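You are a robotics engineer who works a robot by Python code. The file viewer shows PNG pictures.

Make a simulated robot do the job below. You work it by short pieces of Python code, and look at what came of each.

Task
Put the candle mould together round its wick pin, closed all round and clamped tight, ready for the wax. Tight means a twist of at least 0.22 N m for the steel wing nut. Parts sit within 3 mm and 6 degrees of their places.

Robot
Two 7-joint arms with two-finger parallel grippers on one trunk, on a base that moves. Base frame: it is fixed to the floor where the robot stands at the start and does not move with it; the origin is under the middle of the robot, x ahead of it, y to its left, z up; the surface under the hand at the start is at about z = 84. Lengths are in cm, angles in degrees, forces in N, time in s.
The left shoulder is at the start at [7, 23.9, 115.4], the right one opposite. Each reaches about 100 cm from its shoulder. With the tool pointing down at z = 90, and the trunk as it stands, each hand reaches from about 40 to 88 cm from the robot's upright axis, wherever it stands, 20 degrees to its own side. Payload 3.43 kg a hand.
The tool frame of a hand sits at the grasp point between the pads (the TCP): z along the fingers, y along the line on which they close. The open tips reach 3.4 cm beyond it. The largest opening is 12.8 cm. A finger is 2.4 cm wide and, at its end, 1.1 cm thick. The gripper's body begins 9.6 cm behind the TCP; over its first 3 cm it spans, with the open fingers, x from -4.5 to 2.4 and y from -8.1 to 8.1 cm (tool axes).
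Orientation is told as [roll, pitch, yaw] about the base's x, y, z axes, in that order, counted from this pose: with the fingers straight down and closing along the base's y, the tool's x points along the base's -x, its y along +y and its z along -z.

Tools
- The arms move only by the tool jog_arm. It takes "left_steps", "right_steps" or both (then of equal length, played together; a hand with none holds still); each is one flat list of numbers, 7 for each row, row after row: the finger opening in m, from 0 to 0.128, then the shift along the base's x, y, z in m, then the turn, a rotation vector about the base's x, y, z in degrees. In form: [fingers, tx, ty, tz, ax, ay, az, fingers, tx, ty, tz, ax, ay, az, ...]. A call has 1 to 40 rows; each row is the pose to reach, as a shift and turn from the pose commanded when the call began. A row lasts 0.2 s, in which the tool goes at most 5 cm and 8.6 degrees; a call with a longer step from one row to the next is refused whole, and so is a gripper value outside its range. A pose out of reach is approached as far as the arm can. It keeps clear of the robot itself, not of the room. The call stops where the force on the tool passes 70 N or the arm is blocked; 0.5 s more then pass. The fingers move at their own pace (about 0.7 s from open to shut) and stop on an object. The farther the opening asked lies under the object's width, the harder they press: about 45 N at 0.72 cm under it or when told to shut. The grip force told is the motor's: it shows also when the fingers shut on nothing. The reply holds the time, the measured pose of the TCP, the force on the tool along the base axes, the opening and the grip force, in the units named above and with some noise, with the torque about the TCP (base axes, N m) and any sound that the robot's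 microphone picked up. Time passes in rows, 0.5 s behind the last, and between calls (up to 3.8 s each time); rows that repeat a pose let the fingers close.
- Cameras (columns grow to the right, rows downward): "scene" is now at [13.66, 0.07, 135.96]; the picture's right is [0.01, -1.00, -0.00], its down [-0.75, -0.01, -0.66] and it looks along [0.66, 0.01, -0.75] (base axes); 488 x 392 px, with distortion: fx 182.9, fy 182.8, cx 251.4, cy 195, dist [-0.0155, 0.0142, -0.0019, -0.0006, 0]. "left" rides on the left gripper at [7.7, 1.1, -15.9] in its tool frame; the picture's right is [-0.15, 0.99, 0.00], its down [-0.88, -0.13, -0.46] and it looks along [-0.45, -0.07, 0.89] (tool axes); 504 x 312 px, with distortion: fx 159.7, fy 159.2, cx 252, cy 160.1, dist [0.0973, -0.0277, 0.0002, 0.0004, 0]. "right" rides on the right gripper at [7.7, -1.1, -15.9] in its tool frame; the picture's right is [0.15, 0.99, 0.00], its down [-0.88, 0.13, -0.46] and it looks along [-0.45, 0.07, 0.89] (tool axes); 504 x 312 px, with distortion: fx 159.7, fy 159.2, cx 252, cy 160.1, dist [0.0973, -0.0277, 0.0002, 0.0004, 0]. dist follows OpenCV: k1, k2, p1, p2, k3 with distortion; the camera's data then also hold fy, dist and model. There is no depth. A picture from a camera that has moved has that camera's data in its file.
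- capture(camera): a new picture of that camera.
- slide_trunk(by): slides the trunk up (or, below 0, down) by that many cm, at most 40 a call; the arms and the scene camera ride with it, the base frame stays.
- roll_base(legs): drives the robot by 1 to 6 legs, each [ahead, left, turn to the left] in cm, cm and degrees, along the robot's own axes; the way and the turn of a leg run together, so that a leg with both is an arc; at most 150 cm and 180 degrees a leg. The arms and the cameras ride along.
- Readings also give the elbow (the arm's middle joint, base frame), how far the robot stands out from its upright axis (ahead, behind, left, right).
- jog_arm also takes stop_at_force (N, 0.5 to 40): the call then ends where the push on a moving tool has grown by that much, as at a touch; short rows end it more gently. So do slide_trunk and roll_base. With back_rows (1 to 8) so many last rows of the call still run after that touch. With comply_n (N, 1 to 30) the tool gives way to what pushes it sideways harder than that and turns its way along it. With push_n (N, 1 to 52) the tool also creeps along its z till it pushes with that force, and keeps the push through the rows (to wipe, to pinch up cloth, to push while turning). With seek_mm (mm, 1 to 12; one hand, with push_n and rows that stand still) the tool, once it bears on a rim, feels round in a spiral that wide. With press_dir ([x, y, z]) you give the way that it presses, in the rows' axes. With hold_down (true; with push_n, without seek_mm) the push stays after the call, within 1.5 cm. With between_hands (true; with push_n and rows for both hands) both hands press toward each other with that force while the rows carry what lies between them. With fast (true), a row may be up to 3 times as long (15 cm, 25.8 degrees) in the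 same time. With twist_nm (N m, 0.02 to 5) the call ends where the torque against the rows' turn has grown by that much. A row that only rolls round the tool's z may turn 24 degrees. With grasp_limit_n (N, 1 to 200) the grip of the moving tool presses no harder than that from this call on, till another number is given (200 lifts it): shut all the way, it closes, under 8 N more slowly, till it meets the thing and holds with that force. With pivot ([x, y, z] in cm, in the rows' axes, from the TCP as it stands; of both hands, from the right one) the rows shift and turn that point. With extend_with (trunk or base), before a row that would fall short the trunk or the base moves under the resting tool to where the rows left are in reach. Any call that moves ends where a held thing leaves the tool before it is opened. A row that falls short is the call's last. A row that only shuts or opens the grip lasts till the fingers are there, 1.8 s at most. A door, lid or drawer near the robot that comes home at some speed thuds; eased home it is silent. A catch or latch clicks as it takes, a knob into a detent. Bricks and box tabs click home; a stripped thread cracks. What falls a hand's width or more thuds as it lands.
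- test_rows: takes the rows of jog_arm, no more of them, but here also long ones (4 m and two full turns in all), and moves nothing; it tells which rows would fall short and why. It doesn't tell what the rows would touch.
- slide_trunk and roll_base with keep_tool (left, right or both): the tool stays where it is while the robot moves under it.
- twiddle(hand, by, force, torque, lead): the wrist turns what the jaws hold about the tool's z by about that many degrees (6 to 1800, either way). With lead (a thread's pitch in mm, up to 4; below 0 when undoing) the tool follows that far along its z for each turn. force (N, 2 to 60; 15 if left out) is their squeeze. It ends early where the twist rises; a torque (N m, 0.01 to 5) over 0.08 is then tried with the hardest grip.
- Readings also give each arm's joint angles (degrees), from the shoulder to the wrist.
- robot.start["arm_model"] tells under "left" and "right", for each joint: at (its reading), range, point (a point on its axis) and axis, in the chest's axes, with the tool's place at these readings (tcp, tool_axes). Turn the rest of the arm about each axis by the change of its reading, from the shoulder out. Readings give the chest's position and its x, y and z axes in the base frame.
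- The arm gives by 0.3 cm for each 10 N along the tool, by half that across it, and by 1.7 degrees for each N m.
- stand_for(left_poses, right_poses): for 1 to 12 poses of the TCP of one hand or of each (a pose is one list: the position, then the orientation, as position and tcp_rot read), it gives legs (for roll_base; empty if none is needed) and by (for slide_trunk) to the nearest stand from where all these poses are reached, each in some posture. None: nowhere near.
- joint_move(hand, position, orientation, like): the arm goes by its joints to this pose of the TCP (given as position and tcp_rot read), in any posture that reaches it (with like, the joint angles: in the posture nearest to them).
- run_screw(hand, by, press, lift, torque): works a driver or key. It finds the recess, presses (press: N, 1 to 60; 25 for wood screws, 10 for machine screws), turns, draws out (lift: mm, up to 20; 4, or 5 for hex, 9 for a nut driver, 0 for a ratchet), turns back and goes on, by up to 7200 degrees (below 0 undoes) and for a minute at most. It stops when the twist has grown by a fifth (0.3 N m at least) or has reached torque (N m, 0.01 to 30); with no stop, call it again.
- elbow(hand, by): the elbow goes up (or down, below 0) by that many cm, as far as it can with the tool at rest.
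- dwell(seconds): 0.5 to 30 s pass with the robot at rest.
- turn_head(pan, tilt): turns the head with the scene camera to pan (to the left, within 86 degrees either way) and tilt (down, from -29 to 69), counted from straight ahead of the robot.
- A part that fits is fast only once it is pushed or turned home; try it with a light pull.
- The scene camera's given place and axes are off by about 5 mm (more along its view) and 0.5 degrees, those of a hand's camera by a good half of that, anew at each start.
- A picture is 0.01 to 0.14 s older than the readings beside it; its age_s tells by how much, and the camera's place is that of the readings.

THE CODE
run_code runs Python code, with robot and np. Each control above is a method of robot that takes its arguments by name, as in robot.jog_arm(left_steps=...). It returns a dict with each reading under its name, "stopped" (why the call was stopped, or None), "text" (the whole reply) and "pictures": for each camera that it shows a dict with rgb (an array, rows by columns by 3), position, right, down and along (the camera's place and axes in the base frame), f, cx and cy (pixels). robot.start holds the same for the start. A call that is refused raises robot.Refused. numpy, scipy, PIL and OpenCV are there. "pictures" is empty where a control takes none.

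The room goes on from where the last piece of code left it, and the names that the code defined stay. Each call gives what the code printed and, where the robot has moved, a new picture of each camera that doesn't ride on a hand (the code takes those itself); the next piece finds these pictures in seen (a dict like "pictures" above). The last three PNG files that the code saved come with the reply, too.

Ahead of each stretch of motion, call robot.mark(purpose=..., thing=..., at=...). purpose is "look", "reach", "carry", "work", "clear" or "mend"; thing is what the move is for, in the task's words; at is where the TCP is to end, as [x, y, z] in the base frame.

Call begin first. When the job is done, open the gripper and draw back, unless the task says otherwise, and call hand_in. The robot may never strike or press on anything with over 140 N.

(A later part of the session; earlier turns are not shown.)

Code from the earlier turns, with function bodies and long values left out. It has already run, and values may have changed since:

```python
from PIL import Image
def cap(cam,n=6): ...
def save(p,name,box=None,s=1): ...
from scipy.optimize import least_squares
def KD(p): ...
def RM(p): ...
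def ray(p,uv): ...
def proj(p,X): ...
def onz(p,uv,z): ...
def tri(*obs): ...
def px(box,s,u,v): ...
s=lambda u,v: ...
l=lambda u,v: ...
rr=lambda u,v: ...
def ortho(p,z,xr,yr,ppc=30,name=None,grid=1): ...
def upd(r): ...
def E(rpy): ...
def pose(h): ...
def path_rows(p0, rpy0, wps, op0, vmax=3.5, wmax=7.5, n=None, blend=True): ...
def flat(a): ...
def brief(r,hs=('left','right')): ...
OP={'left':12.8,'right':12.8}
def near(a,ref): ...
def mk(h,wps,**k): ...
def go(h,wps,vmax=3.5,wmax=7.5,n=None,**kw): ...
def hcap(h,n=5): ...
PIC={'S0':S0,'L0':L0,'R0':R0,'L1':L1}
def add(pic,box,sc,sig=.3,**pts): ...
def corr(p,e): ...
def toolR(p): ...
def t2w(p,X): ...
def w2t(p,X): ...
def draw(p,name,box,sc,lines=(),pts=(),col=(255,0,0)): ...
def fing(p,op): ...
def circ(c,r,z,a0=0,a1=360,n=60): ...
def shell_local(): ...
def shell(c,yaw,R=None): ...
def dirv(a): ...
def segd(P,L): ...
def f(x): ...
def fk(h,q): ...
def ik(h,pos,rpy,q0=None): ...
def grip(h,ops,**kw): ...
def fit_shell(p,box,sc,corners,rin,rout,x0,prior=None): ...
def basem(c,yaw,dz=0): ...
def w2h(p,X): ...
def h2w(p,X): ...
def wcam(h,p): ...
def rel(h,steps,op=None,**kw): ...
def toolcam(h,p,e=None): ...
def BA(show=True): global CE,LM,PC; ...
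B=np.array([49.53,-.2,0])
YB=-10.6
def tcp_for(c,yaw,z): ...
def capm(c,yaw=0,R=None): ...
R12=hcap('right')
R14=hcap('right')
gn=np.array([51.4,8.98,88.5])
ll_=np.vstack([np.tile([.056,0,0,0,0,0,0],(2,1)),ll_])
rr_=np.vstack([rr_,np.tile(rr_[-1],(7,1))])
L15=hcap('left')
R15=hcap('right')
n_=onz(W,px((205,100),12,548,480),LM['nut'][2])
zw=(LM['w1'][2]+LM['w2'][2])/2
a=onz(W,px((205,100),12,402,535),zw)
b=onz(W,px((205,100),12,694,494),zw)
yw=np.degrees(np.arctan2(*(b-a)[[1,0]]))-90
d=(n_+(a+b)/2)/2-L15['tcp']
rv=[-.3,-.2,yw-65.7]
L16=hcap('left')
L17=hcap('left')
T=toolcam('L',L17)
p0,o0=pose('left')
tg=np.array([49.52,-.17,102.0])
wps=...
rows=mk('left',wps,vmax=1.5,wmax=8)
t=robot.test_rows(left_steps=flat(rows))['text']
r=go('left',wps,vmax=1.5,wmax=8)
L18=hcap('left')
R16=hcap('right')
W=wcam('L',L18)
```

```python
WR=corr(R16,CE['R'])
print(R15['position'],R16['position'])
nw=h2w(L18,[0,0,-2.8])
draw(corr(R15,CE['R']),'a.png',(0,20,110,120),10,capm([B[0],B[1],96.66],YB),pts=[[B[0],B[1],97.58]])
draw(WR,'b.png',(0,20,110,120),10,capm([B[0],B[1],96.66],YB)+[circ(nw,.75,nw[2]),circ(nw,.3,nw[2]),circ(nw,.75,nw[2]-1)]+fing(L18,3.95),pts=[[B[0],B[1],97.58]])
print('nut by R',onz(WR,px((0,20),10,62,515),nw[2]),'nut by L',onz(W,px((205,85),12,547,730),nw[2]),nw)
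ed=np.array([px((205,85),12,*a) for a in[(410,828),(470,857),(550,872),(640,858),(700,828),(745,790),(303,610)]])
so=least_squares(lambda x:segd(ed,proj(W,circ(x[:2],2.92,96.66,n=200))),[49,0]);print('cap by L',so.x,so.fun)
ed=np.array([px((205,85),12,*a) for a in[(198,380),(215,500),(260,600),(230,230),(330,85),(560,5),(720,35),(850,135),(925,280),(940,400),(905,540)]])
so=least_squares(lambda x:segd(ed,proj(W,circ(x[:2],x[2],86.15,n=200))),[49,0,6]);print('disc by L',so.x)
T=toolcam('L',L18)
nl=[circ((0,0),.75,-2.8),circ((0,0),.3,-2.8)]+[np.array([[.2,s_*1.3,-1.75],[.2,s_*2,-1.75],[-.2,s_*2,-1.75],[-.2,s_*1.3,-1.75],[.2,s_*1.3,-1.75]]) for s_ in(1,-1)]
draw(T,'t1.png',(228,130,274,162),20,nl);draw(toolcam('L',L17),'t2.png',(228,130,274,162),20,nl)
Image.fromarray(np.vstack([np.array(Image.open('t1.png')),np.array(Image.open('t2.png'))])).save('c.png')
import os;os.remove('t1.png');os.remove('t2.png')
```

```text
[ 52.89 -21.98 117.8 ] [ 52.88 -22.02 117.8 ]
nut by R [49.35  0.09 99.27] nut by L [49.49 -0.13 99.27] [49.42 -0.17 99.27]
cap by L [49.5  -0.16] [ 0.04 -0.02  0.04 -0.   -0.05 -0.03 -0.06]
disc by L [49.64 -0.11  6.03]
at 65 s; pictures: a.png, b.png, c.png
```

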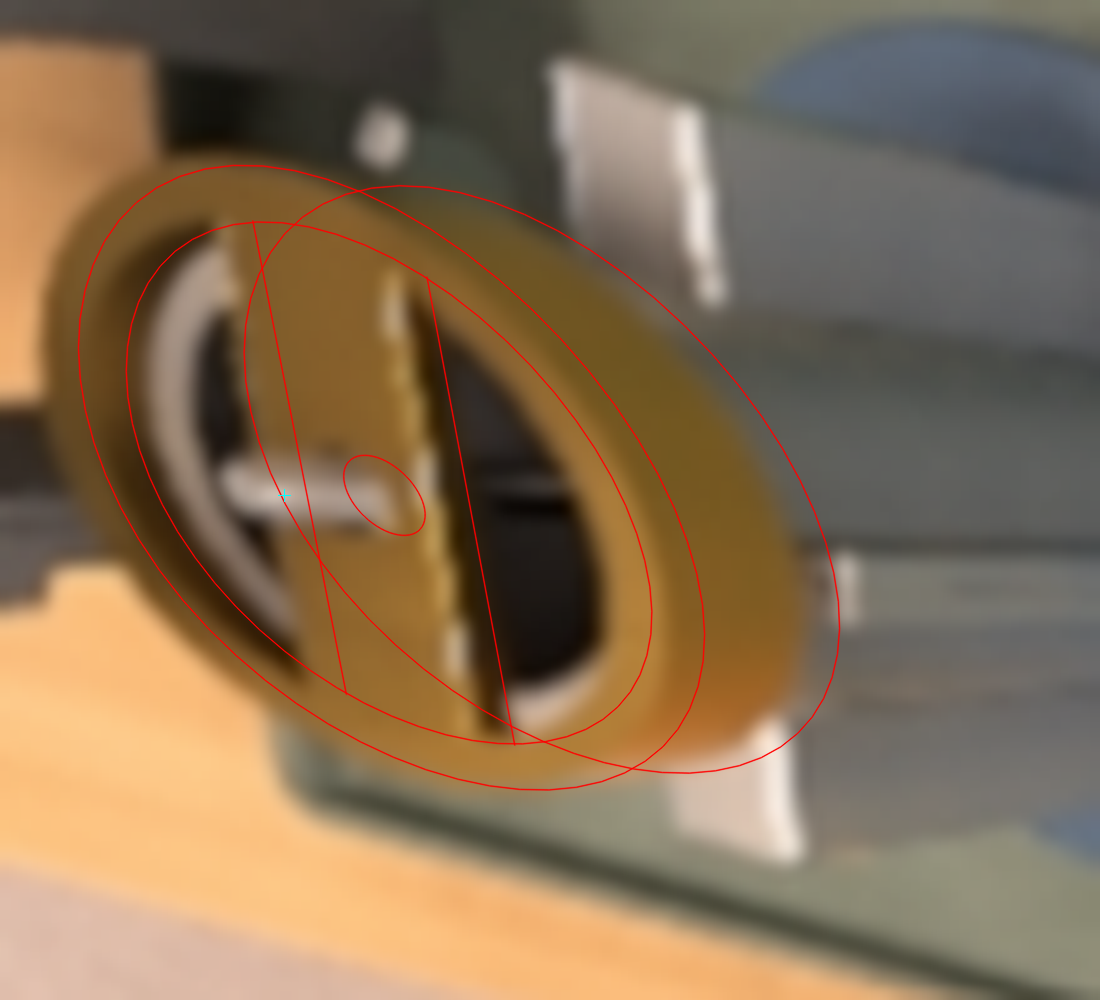

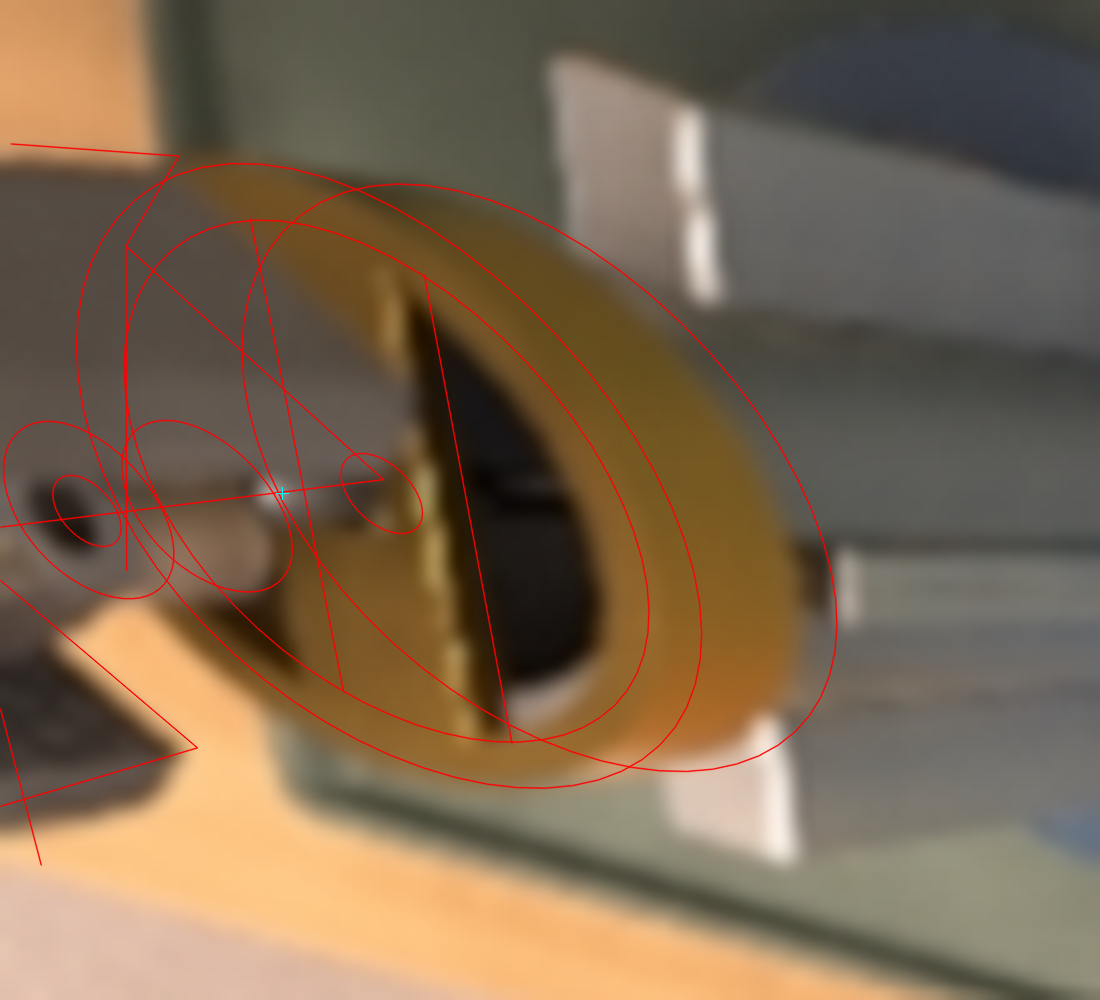

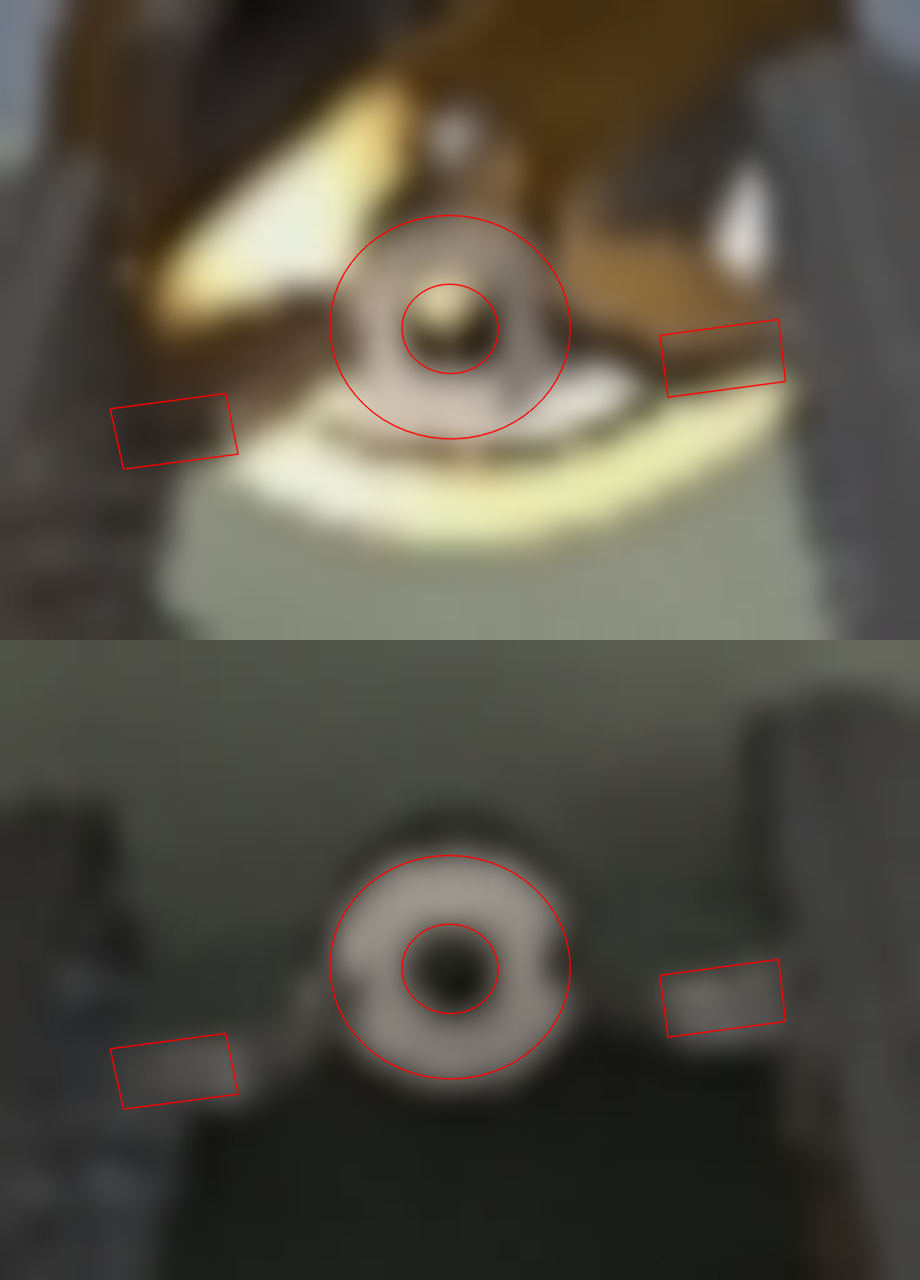

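```python
steps=[[.16,.03,-z,.1,.1,0] for z in(0.05,.2,.35,.5,.62,.74,.86,.98,1.1,1.2,1.3,1.4)]
r=rel('left',steps,stop_at_force=3.5)
L19=hcap('left');R17=hcap('right')
def shownut(Lp,Rp):
    W=wcam('L',Lp);nw=h2w(Lp,[0,0,-2.8])
    draw(W,'a.png',(205,85,305,180),10,capm([nw[0],nw[1],96.66],YB)[:2]+[h2w(Lp,l_) for l_ in nl])
    save(Rp,'c.png',(0,20,170,120),7)
    print(w2t(Lp,Lp['position']),'camz',Lp['position'][2])
shownut(L19,R17)
print(L19['position']-L18['position'])
```

```text
t 67.4 stopped: stopped in row 11 (left hand): the force on the tool changed by as much as was asked; the commanded pose now lies on the row's line, as far along as the tool got
left [49.68, -0.1, 100.91] [-0.1, -0.2, -135.5] F [-1.3, 0.6, -1.2] M [-0.04, -0.07, 0.0] op 3.88 g 44.9 q [102.8, 17.6, -90.6, 110.8, -77.5, 88.6, 137.7]
  > left joints allow a turn about the tool's z of: [310.0, -80.0]
  > stopped in row 11 (left hand): the force on the tool changed by as much as was asked; the commanded pose now lies on the row's line, as far along as the tool got
[  7.61   1.11 -15.81] camz 116.69000000000001
[ 0.1   0.15 -1.08]
at 67 s; pictures: scene, a.png, c.png
```

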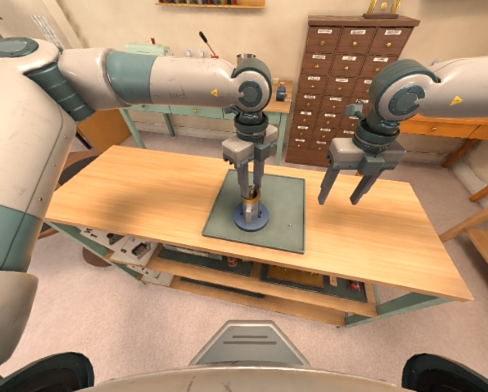

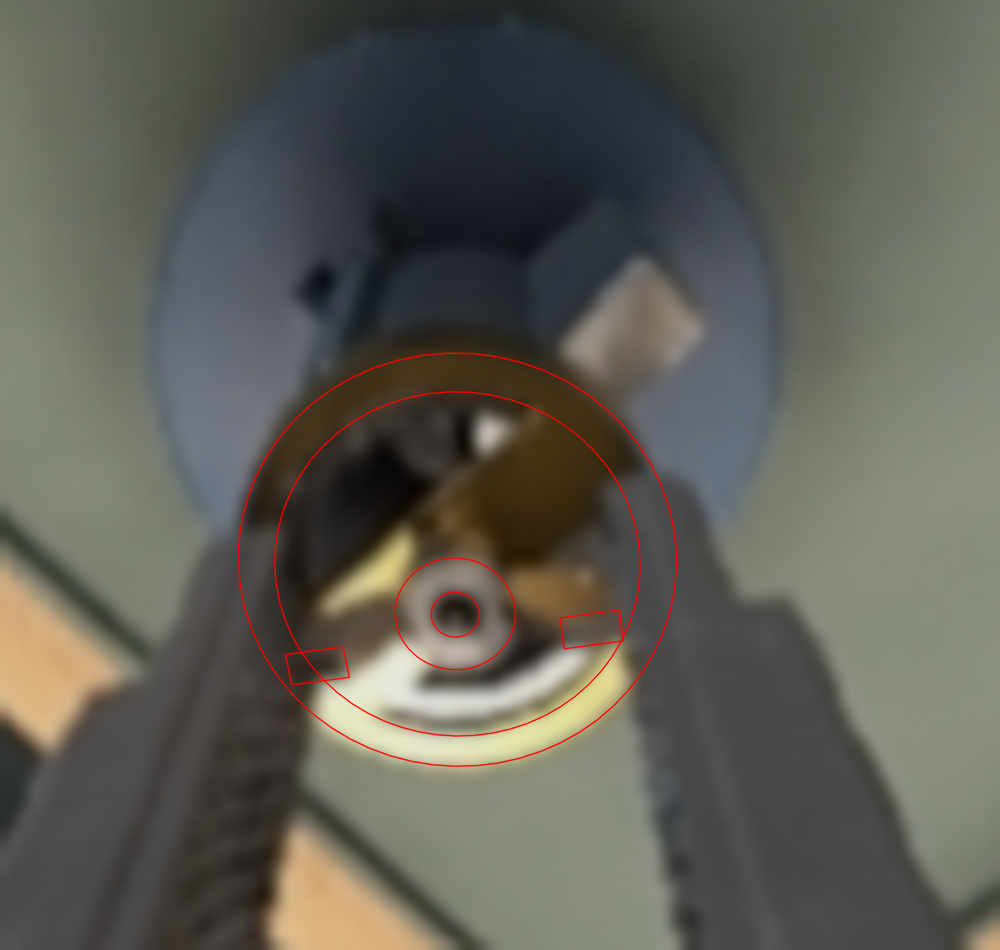

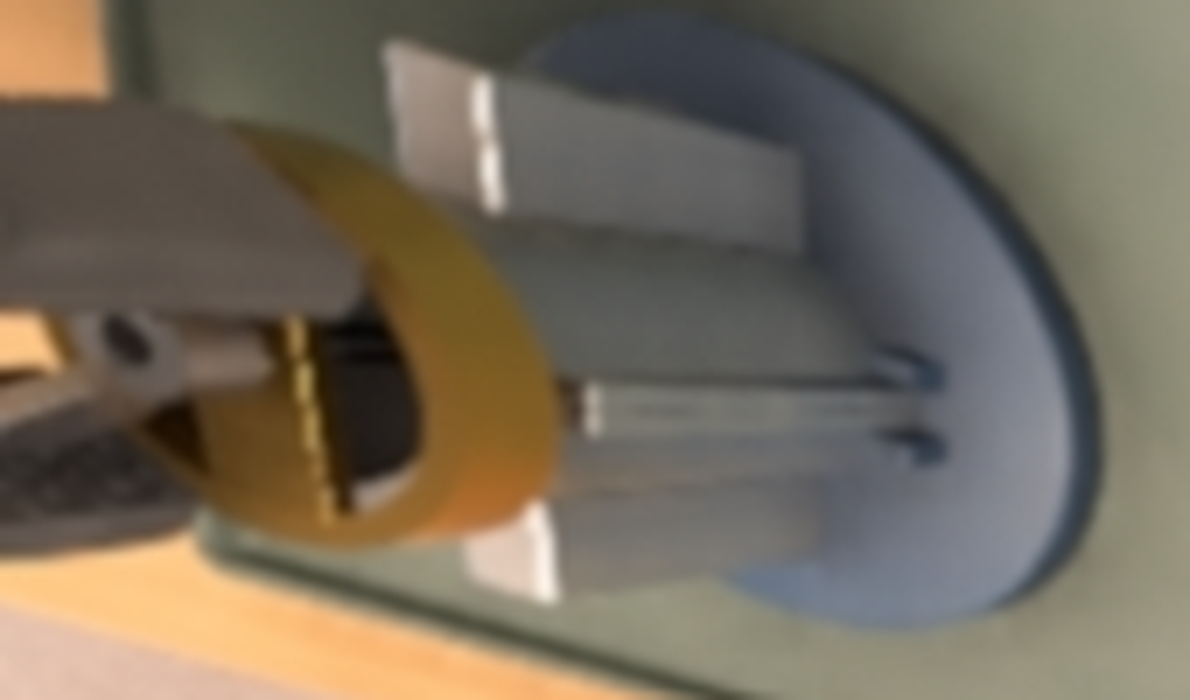

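```python
def turn(by,step=18,op=None,**kw):
    n=int(np.ceil(abs(by)/step))+1
    v=np.ones(n);v[0]=v[-1]=.5;a=np.cumsum(v)/v.sum()*by
    return rel('left',[[0,0,0,0,0,x] for x in a],op=op,**kw)
robot.mark(purpose='work',thing='steel wing nut',at=[49.6,-.15,100.4])
r=turn(-265,step=15,push_n=3,twist_nm=.12)
L20=hcap('left');R18=hcap('right');shownut(L20,R18)
```

```text
t 71.8 stopped: None
left [49.63, -0.19, 100.8] [0.1, -0.2, -40.4] F [1.7, -0.5, 2.3] M [-0.04, -0.02, 0.02] op 3.88 g 45.0 q [90.4, 16.2, -75.7, 111.3, -84.8, 103.1, -124.7]
  > left joints allow a turn about the tool's z of: [40.0, -300.0]
[  7.73   1.21 -15.93] camz 116.71
at 72 s; pictures: scene, a.png, c.png
```

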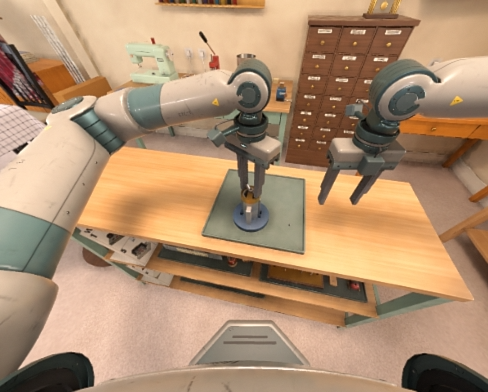

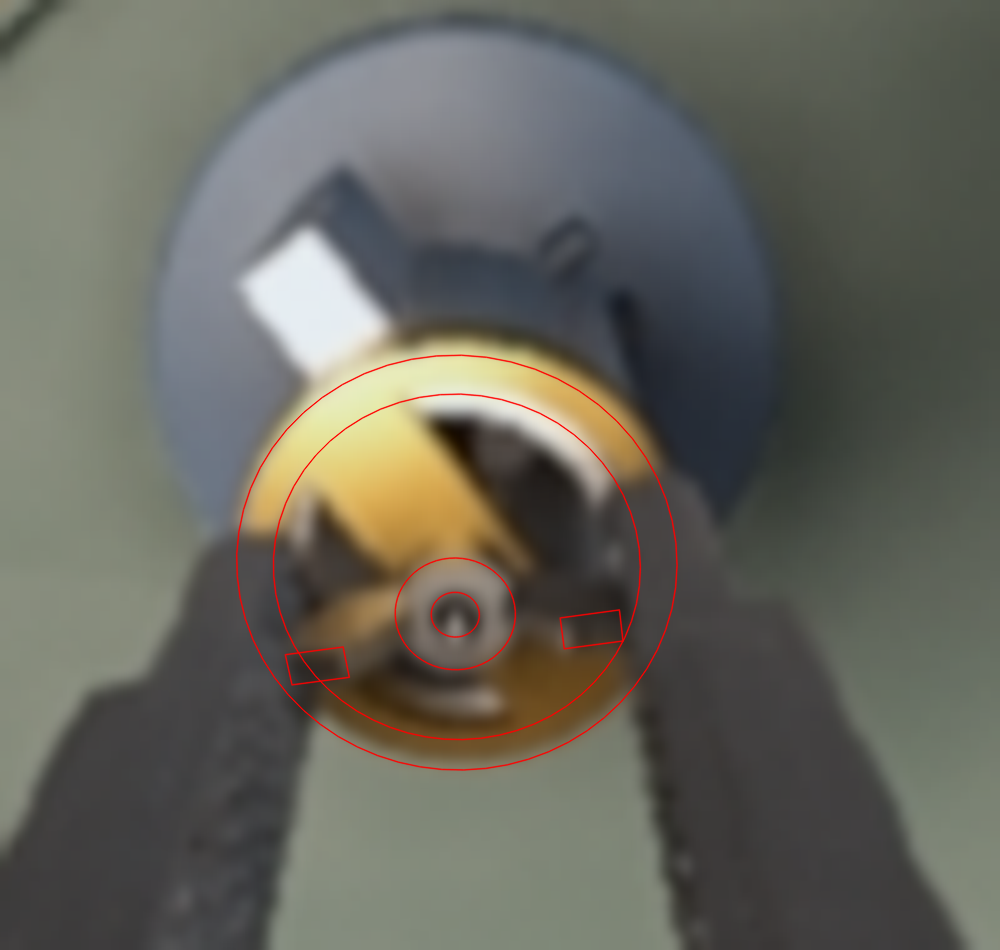

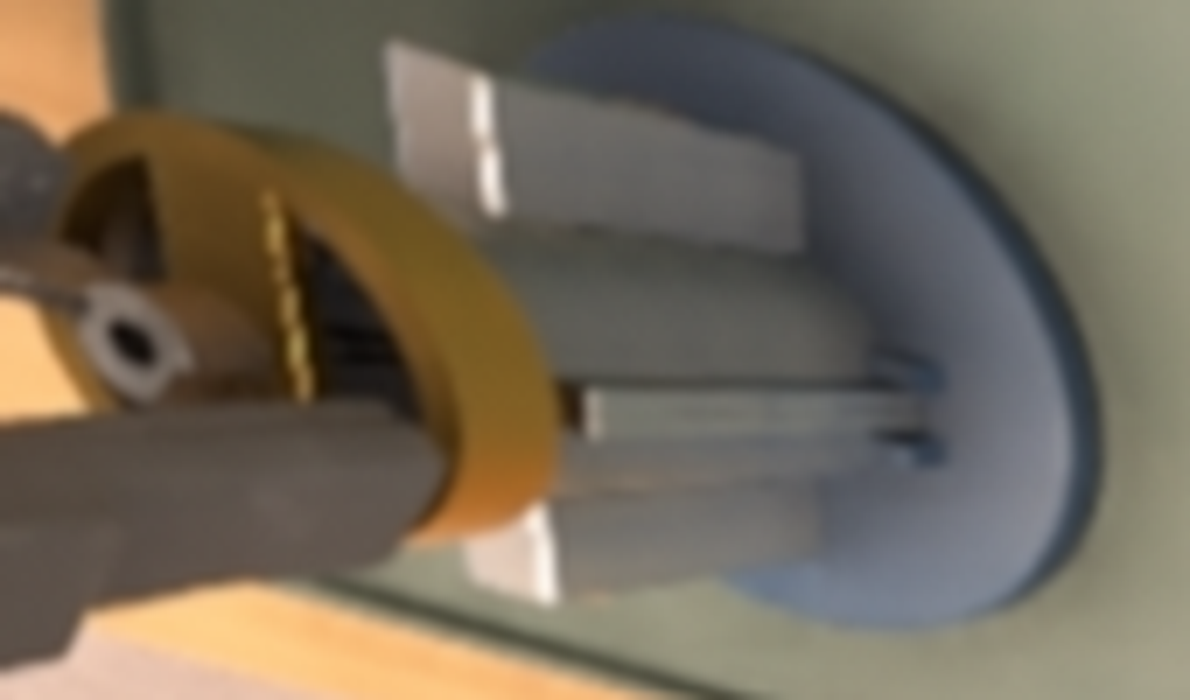

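```python
def back(by=180,d=(0,0,0)):
    n=int(np.ceil(abs(by)/22))+1
    v=np.ones(n);v[0]=.35;v[-1]=.65;a=np.cumsum(v)/v.sum()*by
    return rel('left',[[0,0,0]]+[[*d,0,0,x] for x in a],op=5.3)
def fwd(by=-180,dz=-.05,step=16,tw=.1):
    n=int(np.ceil(abs(by)/step))+1
    v=np.ones(n);v[0]=v[-1]=.5;a=np.cumsum(v)/v.sum()*by
    return rel('left',[[0,0,0]]+[[0,0,dz,0,0,x] for x in a],op=0,twist_nm=tw)
r=back(180,(0,0,.1))
L21=hcap('left');R19=hcap('right');shownut(L21,R19);os.replace('a.png','b.png')
r=fwd()
L22=hcap('left');R20=hcap('right');shownut(L22,R20)
```

```text
t 74.8 stopped: None
left [49.52, -0.24, 100.9] [0.0, -0.3, 139.9] F [-0.2, -0.3, -0.4] M [-0.03, 0.0, 0.0] op 5.26 g 0.0 q [101.1, 17.3, -88.4, 110.7, -78.4, 91.0, 53.6]
  > left joints allow a turn about the tool's z of: [220.0, -120.0]
[  7.94   1.16 -15.82] camz 116.68000000000002
t 78.5 stopped: None
left [49.63, -0.2, 100.95] [-0.1, -0.4, -39.9] F [2.0, 0.0, -0.1] M [-0.05, -0.03, 0.01] op 3.88 g 45.1 q [93.3, 16.9, -78.9, 111.4, -83.2, 99.8, -124.7]
  > left joints allow a turn about the tool's z of: [40.0, -300.0]
[  7.79   1.08 -15.64] camz 116.53
at 78 s; pictures: scene, b.png, a.png, c.png
```

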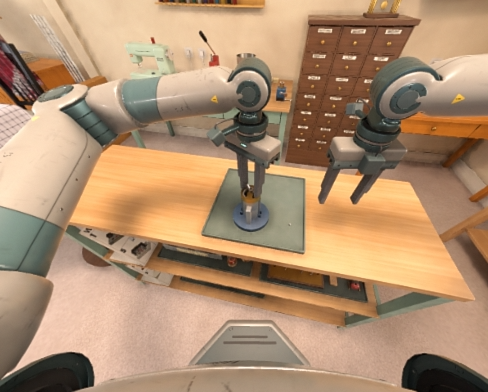

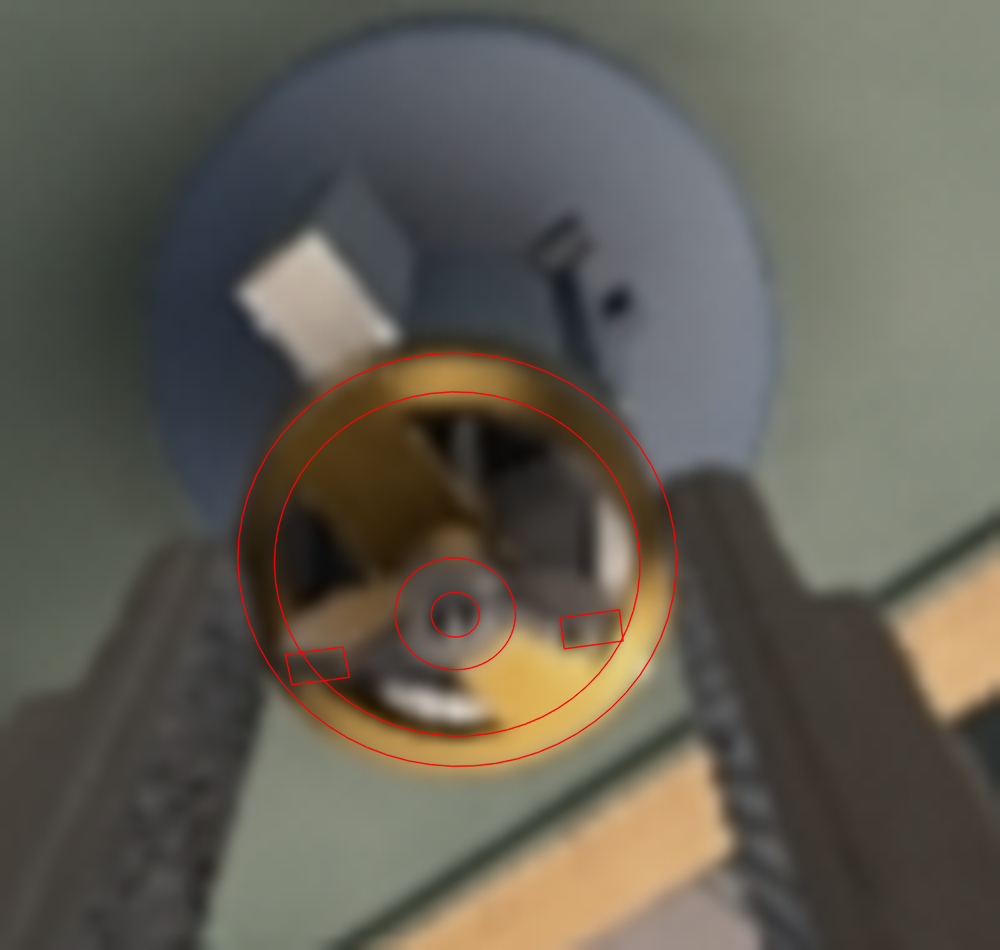

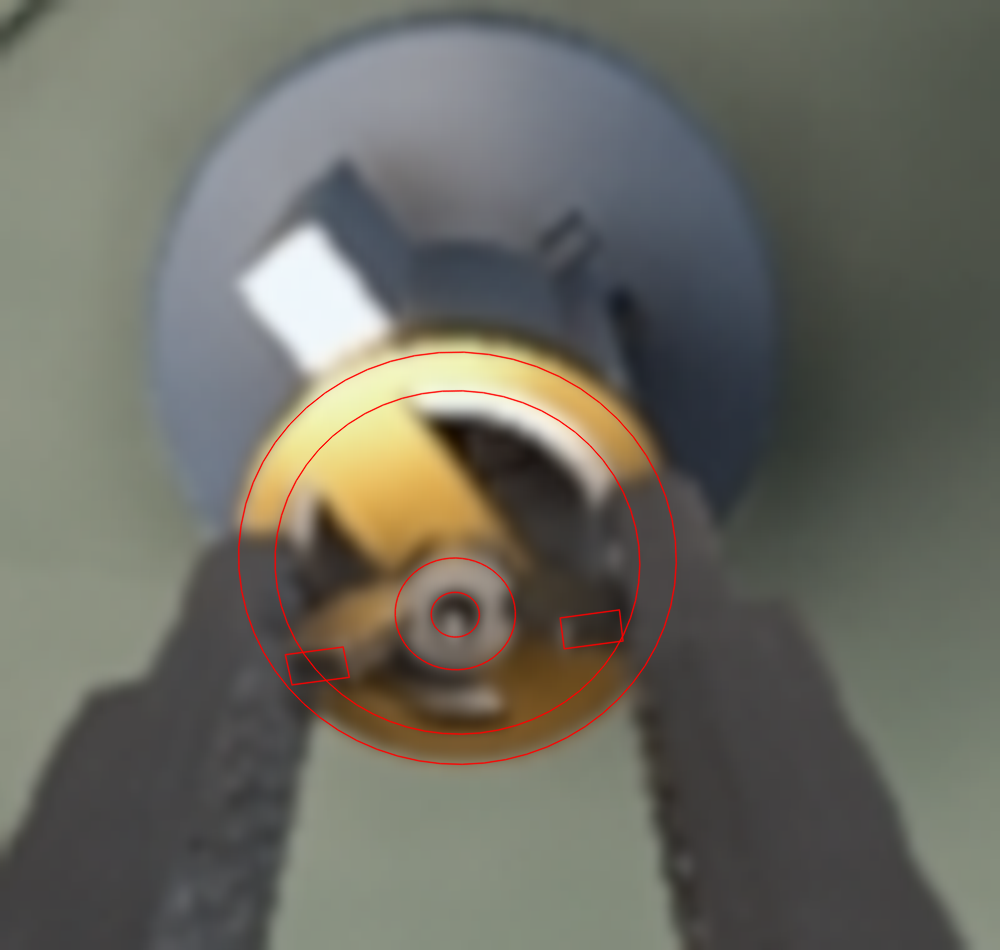

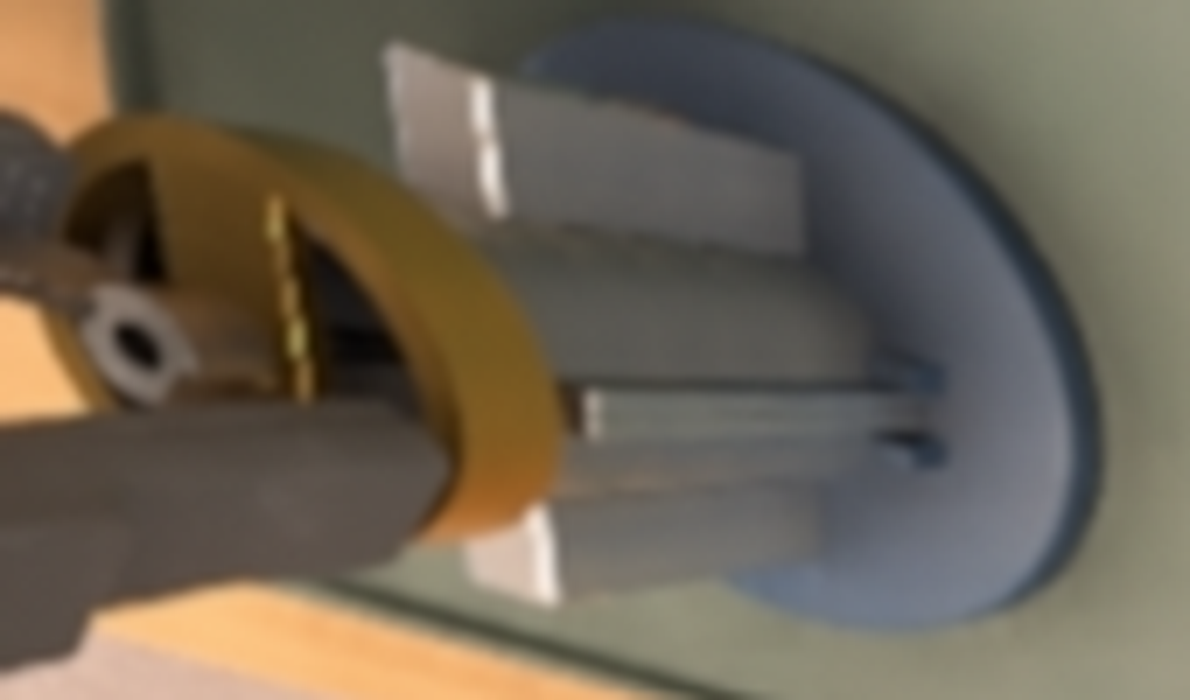

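```python
NS=1
for i in range(4):
    r=back(180,(.05 if i==0 else 0,0,0))
    if r['stopped']:break
    r=fwd();NS+=1
    if r['stopped'] or abs(r['left_moment'][2])>.08 or np.linalg.norm(r['left_wrist_force'])>6:break
L23=hcap('left');R21=hcap('right');shownut(L23,R21);print(NS)
```

```text
t 81.5 stopped: None
left [49.58, -0.2, 100.88] [-0.4, -0.3, 139.8] F [-0.4, 0.3, 0.0] M [0.0, 0.0, -0.04] op 5.27 g 0.0 q [100.8, 17.2, -88.4, 110.7, -78.7, 91.2, 53.5]
  > left joints allow a turn about the tool's z of: [220.0, -120.0]
t 85.1 stopped: None
left [49.61, -0.05, 100.85] [0.0, -0.2, -40.1] F [-0.9, -1.1, -1.3] M [-0.03, -0.04, 0.05] op 3.87 g 44.8 q [92.3, 16.8, -78.5, 111.4, -83.8, 100.3, -124.8]
  > left joints allow a turn about the tool's z of: [40.0, -300.0]
t 88.0 stopped: None
left [49.58, -0.29, 100.8] [0.0, -0.3, 139.7] F [-0.3, 0.0, -1.1] M [-0.04, 0.01, -0.02] op 5.28 g 0.1 q [100.6, 17.4, -88.3, 110.8, -78.8, 91.1, 53.5]
  > left joints allow a turn about the tool's z of: [220.0, -120.0]
t 91.5 stopped: None
left [49.59, -0.29, 100.82] [0.0, -0.4, -40.1] F [-0.6, 1.9, 0.3] M [-0.03, -0.03, 0.0] op 3.88 g 44.7 q [92.9, 16.7, -78.9, 111.2, -83.5, 99.9, -124.9]
  > left joints allow a turn about the tool's z of: [40.0, -300.0]
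t 94.5 stopped: None
left [49.6, -0.29, 100.85] [-0.2, -0.3, 140.0] F [-0.2, -0.7, -0.6] M [0.01, 0.01, 0.01] op 5.36 g 0.1 q [100.7, 17.3, -88.4, 110.7, -78.7, 91.2, 53.7]
  > left joints allow a turn about the tool's z of: [220.0, -120.0]
t 98.2 stopped: None
left [49.6, -0.27, 100.81] [-0.1, -0.3, -40.1] F [-1.2, -0.2, -0.7] M [-0.04, -0.03, 0.05] op 3.85 g 45.2 q [93.2, 16.9, -78.8, 111.2, -83.1, 99.8, -124.8]
  > left joints allow a turn about the tool's z of: [40.0, -300.0]
t 101.4 stopped: None
left [49.49, -0.14, 100.72] [-0.1, -0.6, 139.9] F [-0.5, 0.0, 0.1] M [-0.02, -0.02, 0.04] op 5.26 g 0.0 q [100.1, 17.3, -87.8, 110.8, -79.0, 91.7, 53.9]
  > left joints allow a turn about the tool's z of: [220.0, -120.0]
t 105.0 stopped: None
left [49.64, -0.17, 100.64] [-0.4, -0.2, -40.1] F [2.8, 0.2, 0.1] M [-0.02, -0.02, 0.06] op 3.87 g 45.3 q [94.3, 17.1, -80.7, 111.3, -82.7, 97.9, -125.1]
  > left joints allow a turn about the tool's z of: [40.0, -340.0]
[  7.66   0.91 -15.77] camz 116.38
5
at 105 s; pictures: scene, a.png, c.png
```

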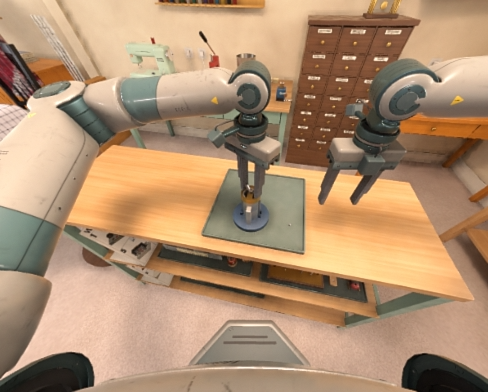

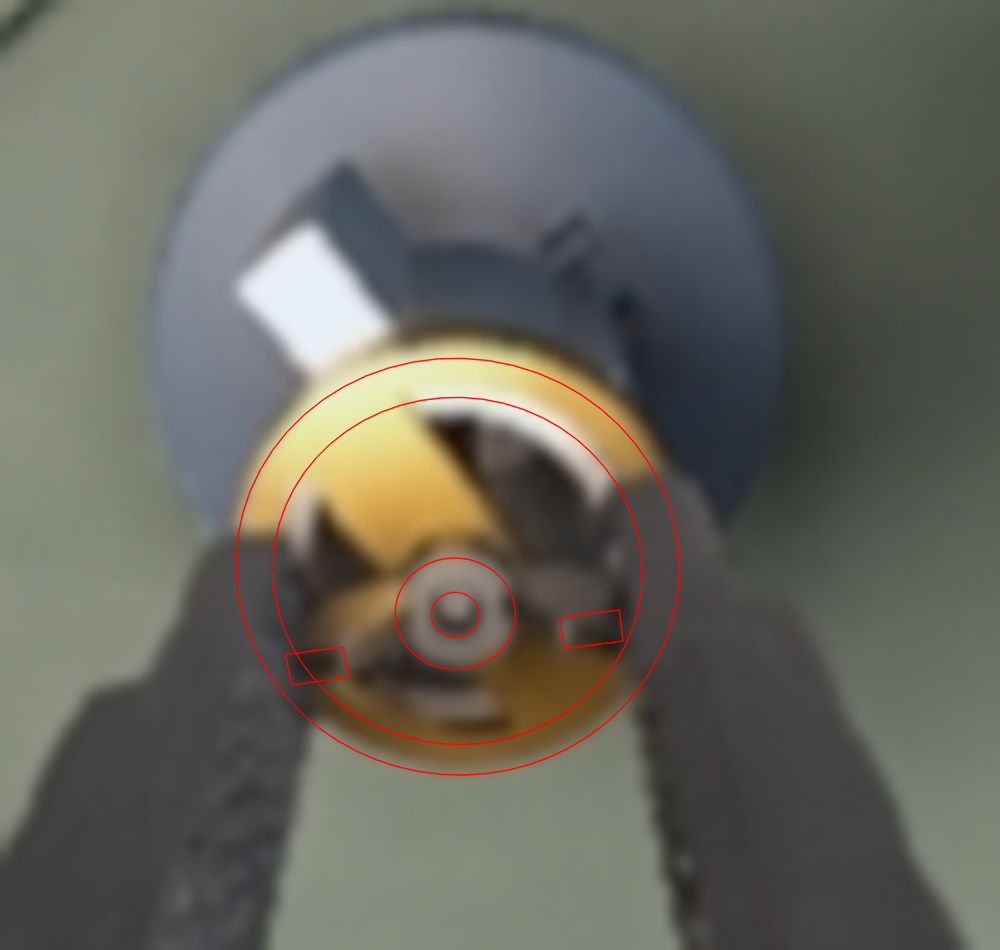

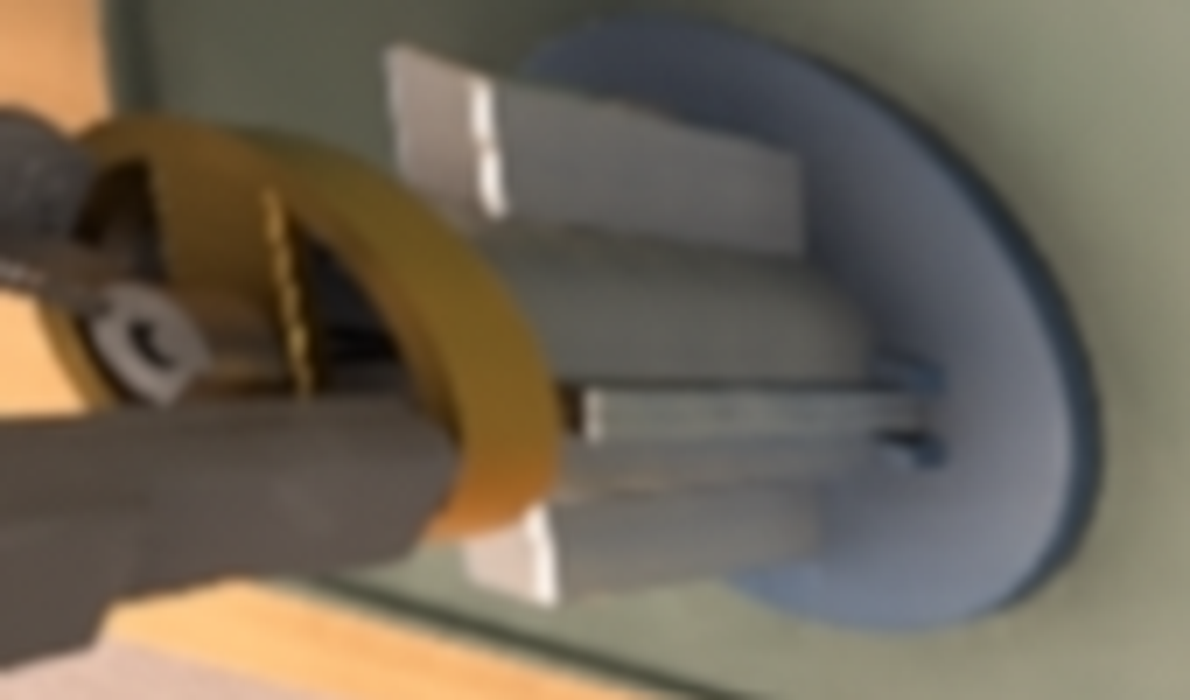

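```python
for i in range(2):
    r=back(180)
    if r['stopped']:break
    r=fwd(step=[13,9][i]);NS+=1
    if r['stopped'] or abs(r['left_moment'][2])>.09 or np.linalg.norm(r['left_wrist_force'])>6:break
L24=hcap('left');R22=hcap('right',10);shownut(L24,R22);print(NS)
def gam(p,name,box,sc,g=.6):
    q=dict(p);q['rgb']=(255*(p['rgb']/255.)**g).astype(np.uint8);save(q,name,box,sc)
gam(R22,'b.png',(0,45,60,95),18)
```

```text
t 108.0 stopped: None
left [49.65, -0.18, 100.67] [0.0, -0.6, 140.0] F [-0.3, 0.1, 0.6] M [0.06, 0.0, -0.03] op 5.28 g 0.1 q [102.2, 17.3, -90.3, 110.6, -77.8, 89.3, 53.1]
  > left joints allow a turn about the tool's z of: [220.0, -160.0]
t 112.0 stopped: None
left [49.59, -0.12, 100.63] [-0.2, -0.2, -39.9] F [-0.7, -1.1, -0.3] M [-0.07, -0.02, 0.04] op 3.89 g 45.0 q [94.0, 17.2, -80.5, 111.4, -82.9, 98.2, -124.9]
  > left joints allow a turn about the tool's z of: [40.0, -300.0]
t 115.0 stopped: None
left [49.6, -0.15, 100.64] [-0.1, -0.4, 139.8] F [0.2, 0.1, 0.0] M [0.01, 0.0, 0.0] op 5.27 g 0.2 q [101.9, 17.4, -90.0, 110.8, -78.1, 89.5, 53.1]
  > left joints allow a turn about the tool's z of: [220.0, -160.0]
t 120.2 stopped: None
left [49.63, -0.16, 100.59] [0.0, -0.3, -40.2] F [-0.1, 0.9, 2.9] M [-0.04, -0.05, 0.1] op 3.87 g 45.1 q [94.3, 17.0, -80.6, 111.2, -82.7, 98.2, -125.2]
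  > left joints allow a turn about the tool's z of: [40.0, -300.0]
[  7.69   1.12 -15.76] camz 116.30999999999999
7
at 120 s; pictures: scene, a.png, c.png, b.png
```

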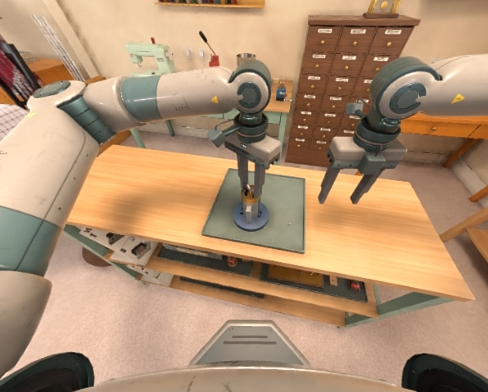

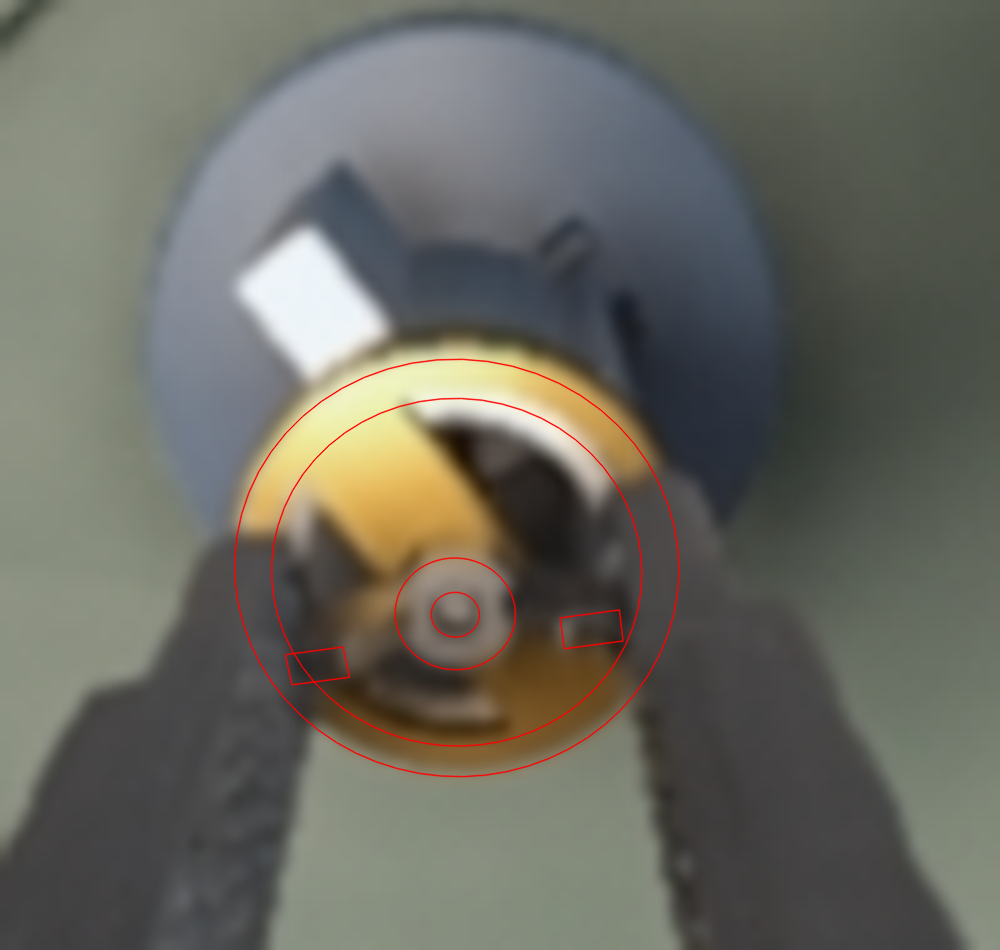

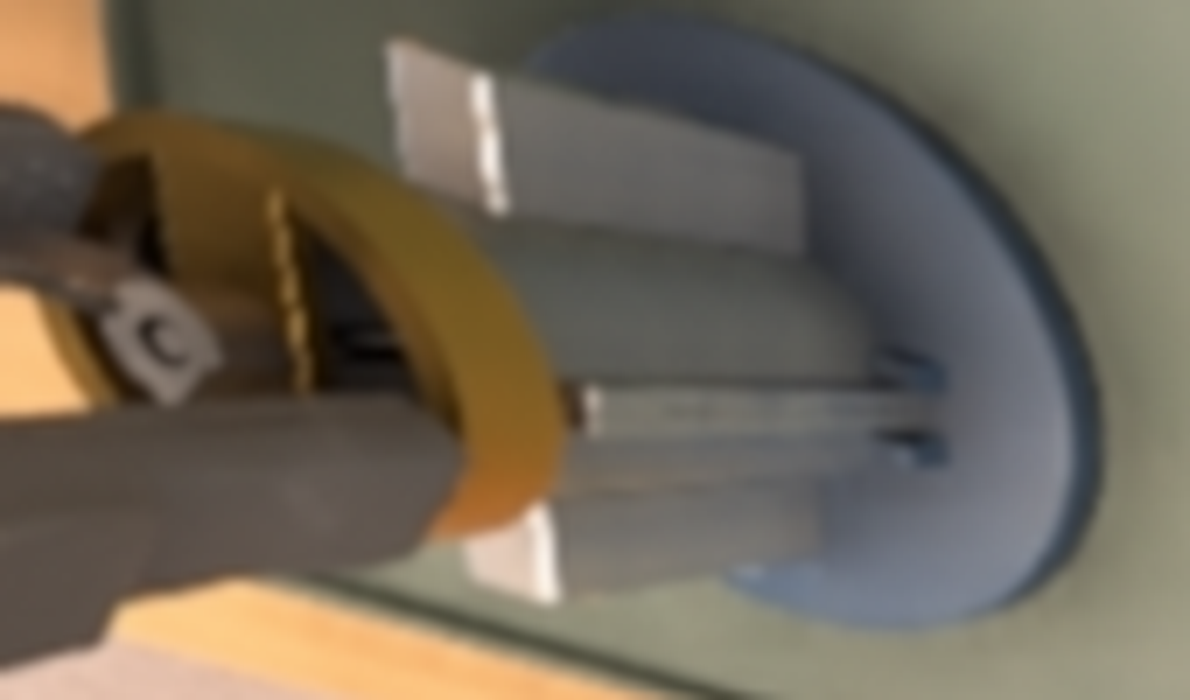

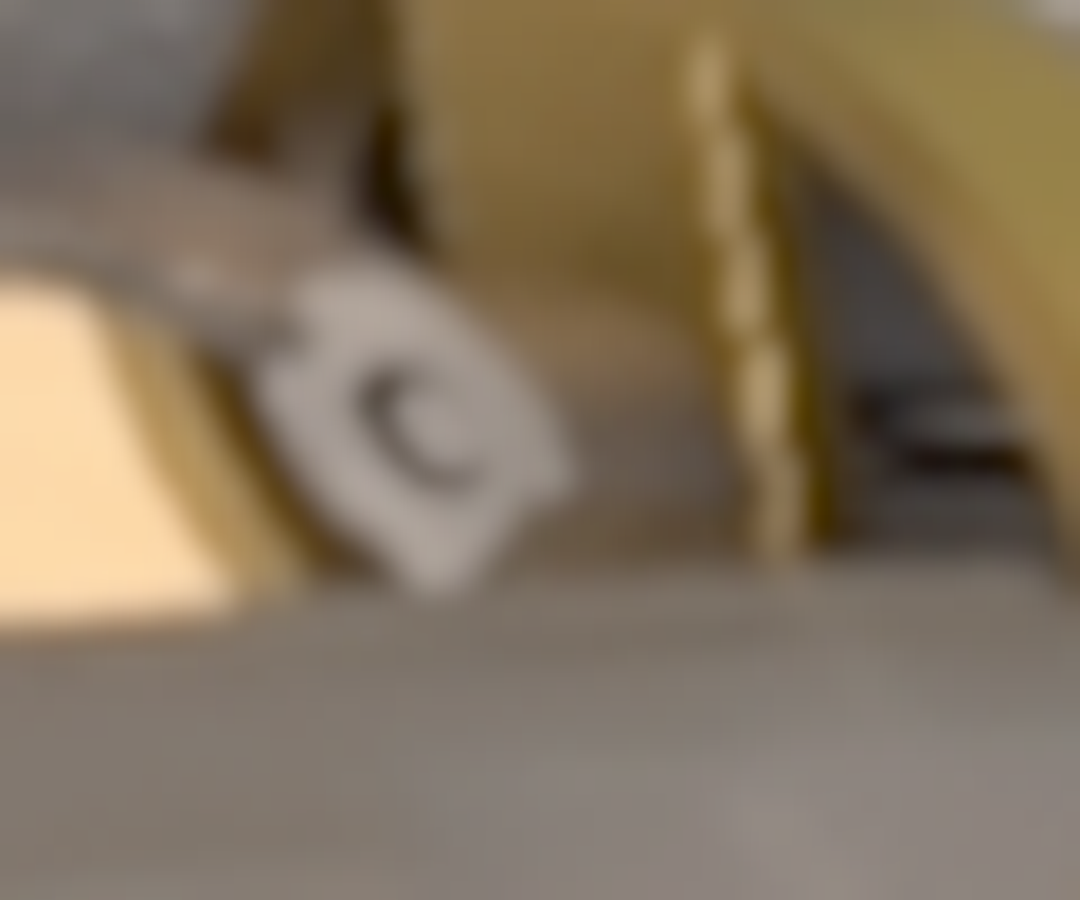

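```python
r=rel('left',[[0,0,0,0,0,-a] for a in list(np.arange(2.5,25.1,2.5))+[25,25,25]],twist_nm=.2)
print(r['text'])
L25=hcap('left');R23=hcap('right');shownut(L25,R23)
```

```text
t 122.8 stopped: None
left [49.62, -0.05, 100.52] [0.1, -0.3, -65.2] F [0.0, 0.0, 3.0] M [-0.02, -0.05, 0.03] op 3.87 g 44.8 q [93.2, 16.9, -79.3, 111.1, -83.2, 99.4, -150.0]
  > left joints allow a turn about the tool's z of: [20.0, -360.0]
time: 122.8
left_position: [49.62, -0.05, 100.52]
left_tcp_rot: [0.1, -0.3, -65.2]
left_wrist_force: [0.0, 0.0, 3.0]
left_mean force: [-0.01, -0.27, 2.21]
left_moment: [-0.02, -0.05, 0.03]
left_opening: 3.87
left_grasp_force: 44.8
left_joint angles: [93.2, 16.9, -79.3, 111.1, -83.2, 99.4, -150.0]
left_elbow: [48.48, 33.36, 118.25]
right_position: [45.18, -23.11, 101.82]
right_tcp_rot: [-0.1, 0.1, 180.0]
right_wrist_force: [-1.4, 0.0, -0.6]
right_mean force: [-0.03, 0.05, -0.06]
right_moment: [-0.01, -0.01, -0.01]
right_opening: 7.54
right_grasp_force: 0.0
right_joint angles: [115.3, 50.7, -102.7, 130.2, -73.6, 85.3, 77.1]
right_elbow: [34.02, -54.81, 127.26]
left joints allow a turn about the tool's z of: [20.0, -360.0]
trunk travel left (down, up): [-63.6, 30.4]
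robot x, y, heading: [0.13, 0.1, -0.1]
stands out: [57.1, 29.9, 39.7, 62.7]
chest position: [0.47, -0.16, 115.19]
chest axes: [[1.0, 0.0, -0.0038], [0.0, 1.0, 0.001], [0.0038, -0.001, 1.0]]
head pan, tilt: [0.7, 48.3]
[  7.56   1.09 -15.88] camz 116.35999999999999
at 123 s; pictures: scene, a.png, c.png
```

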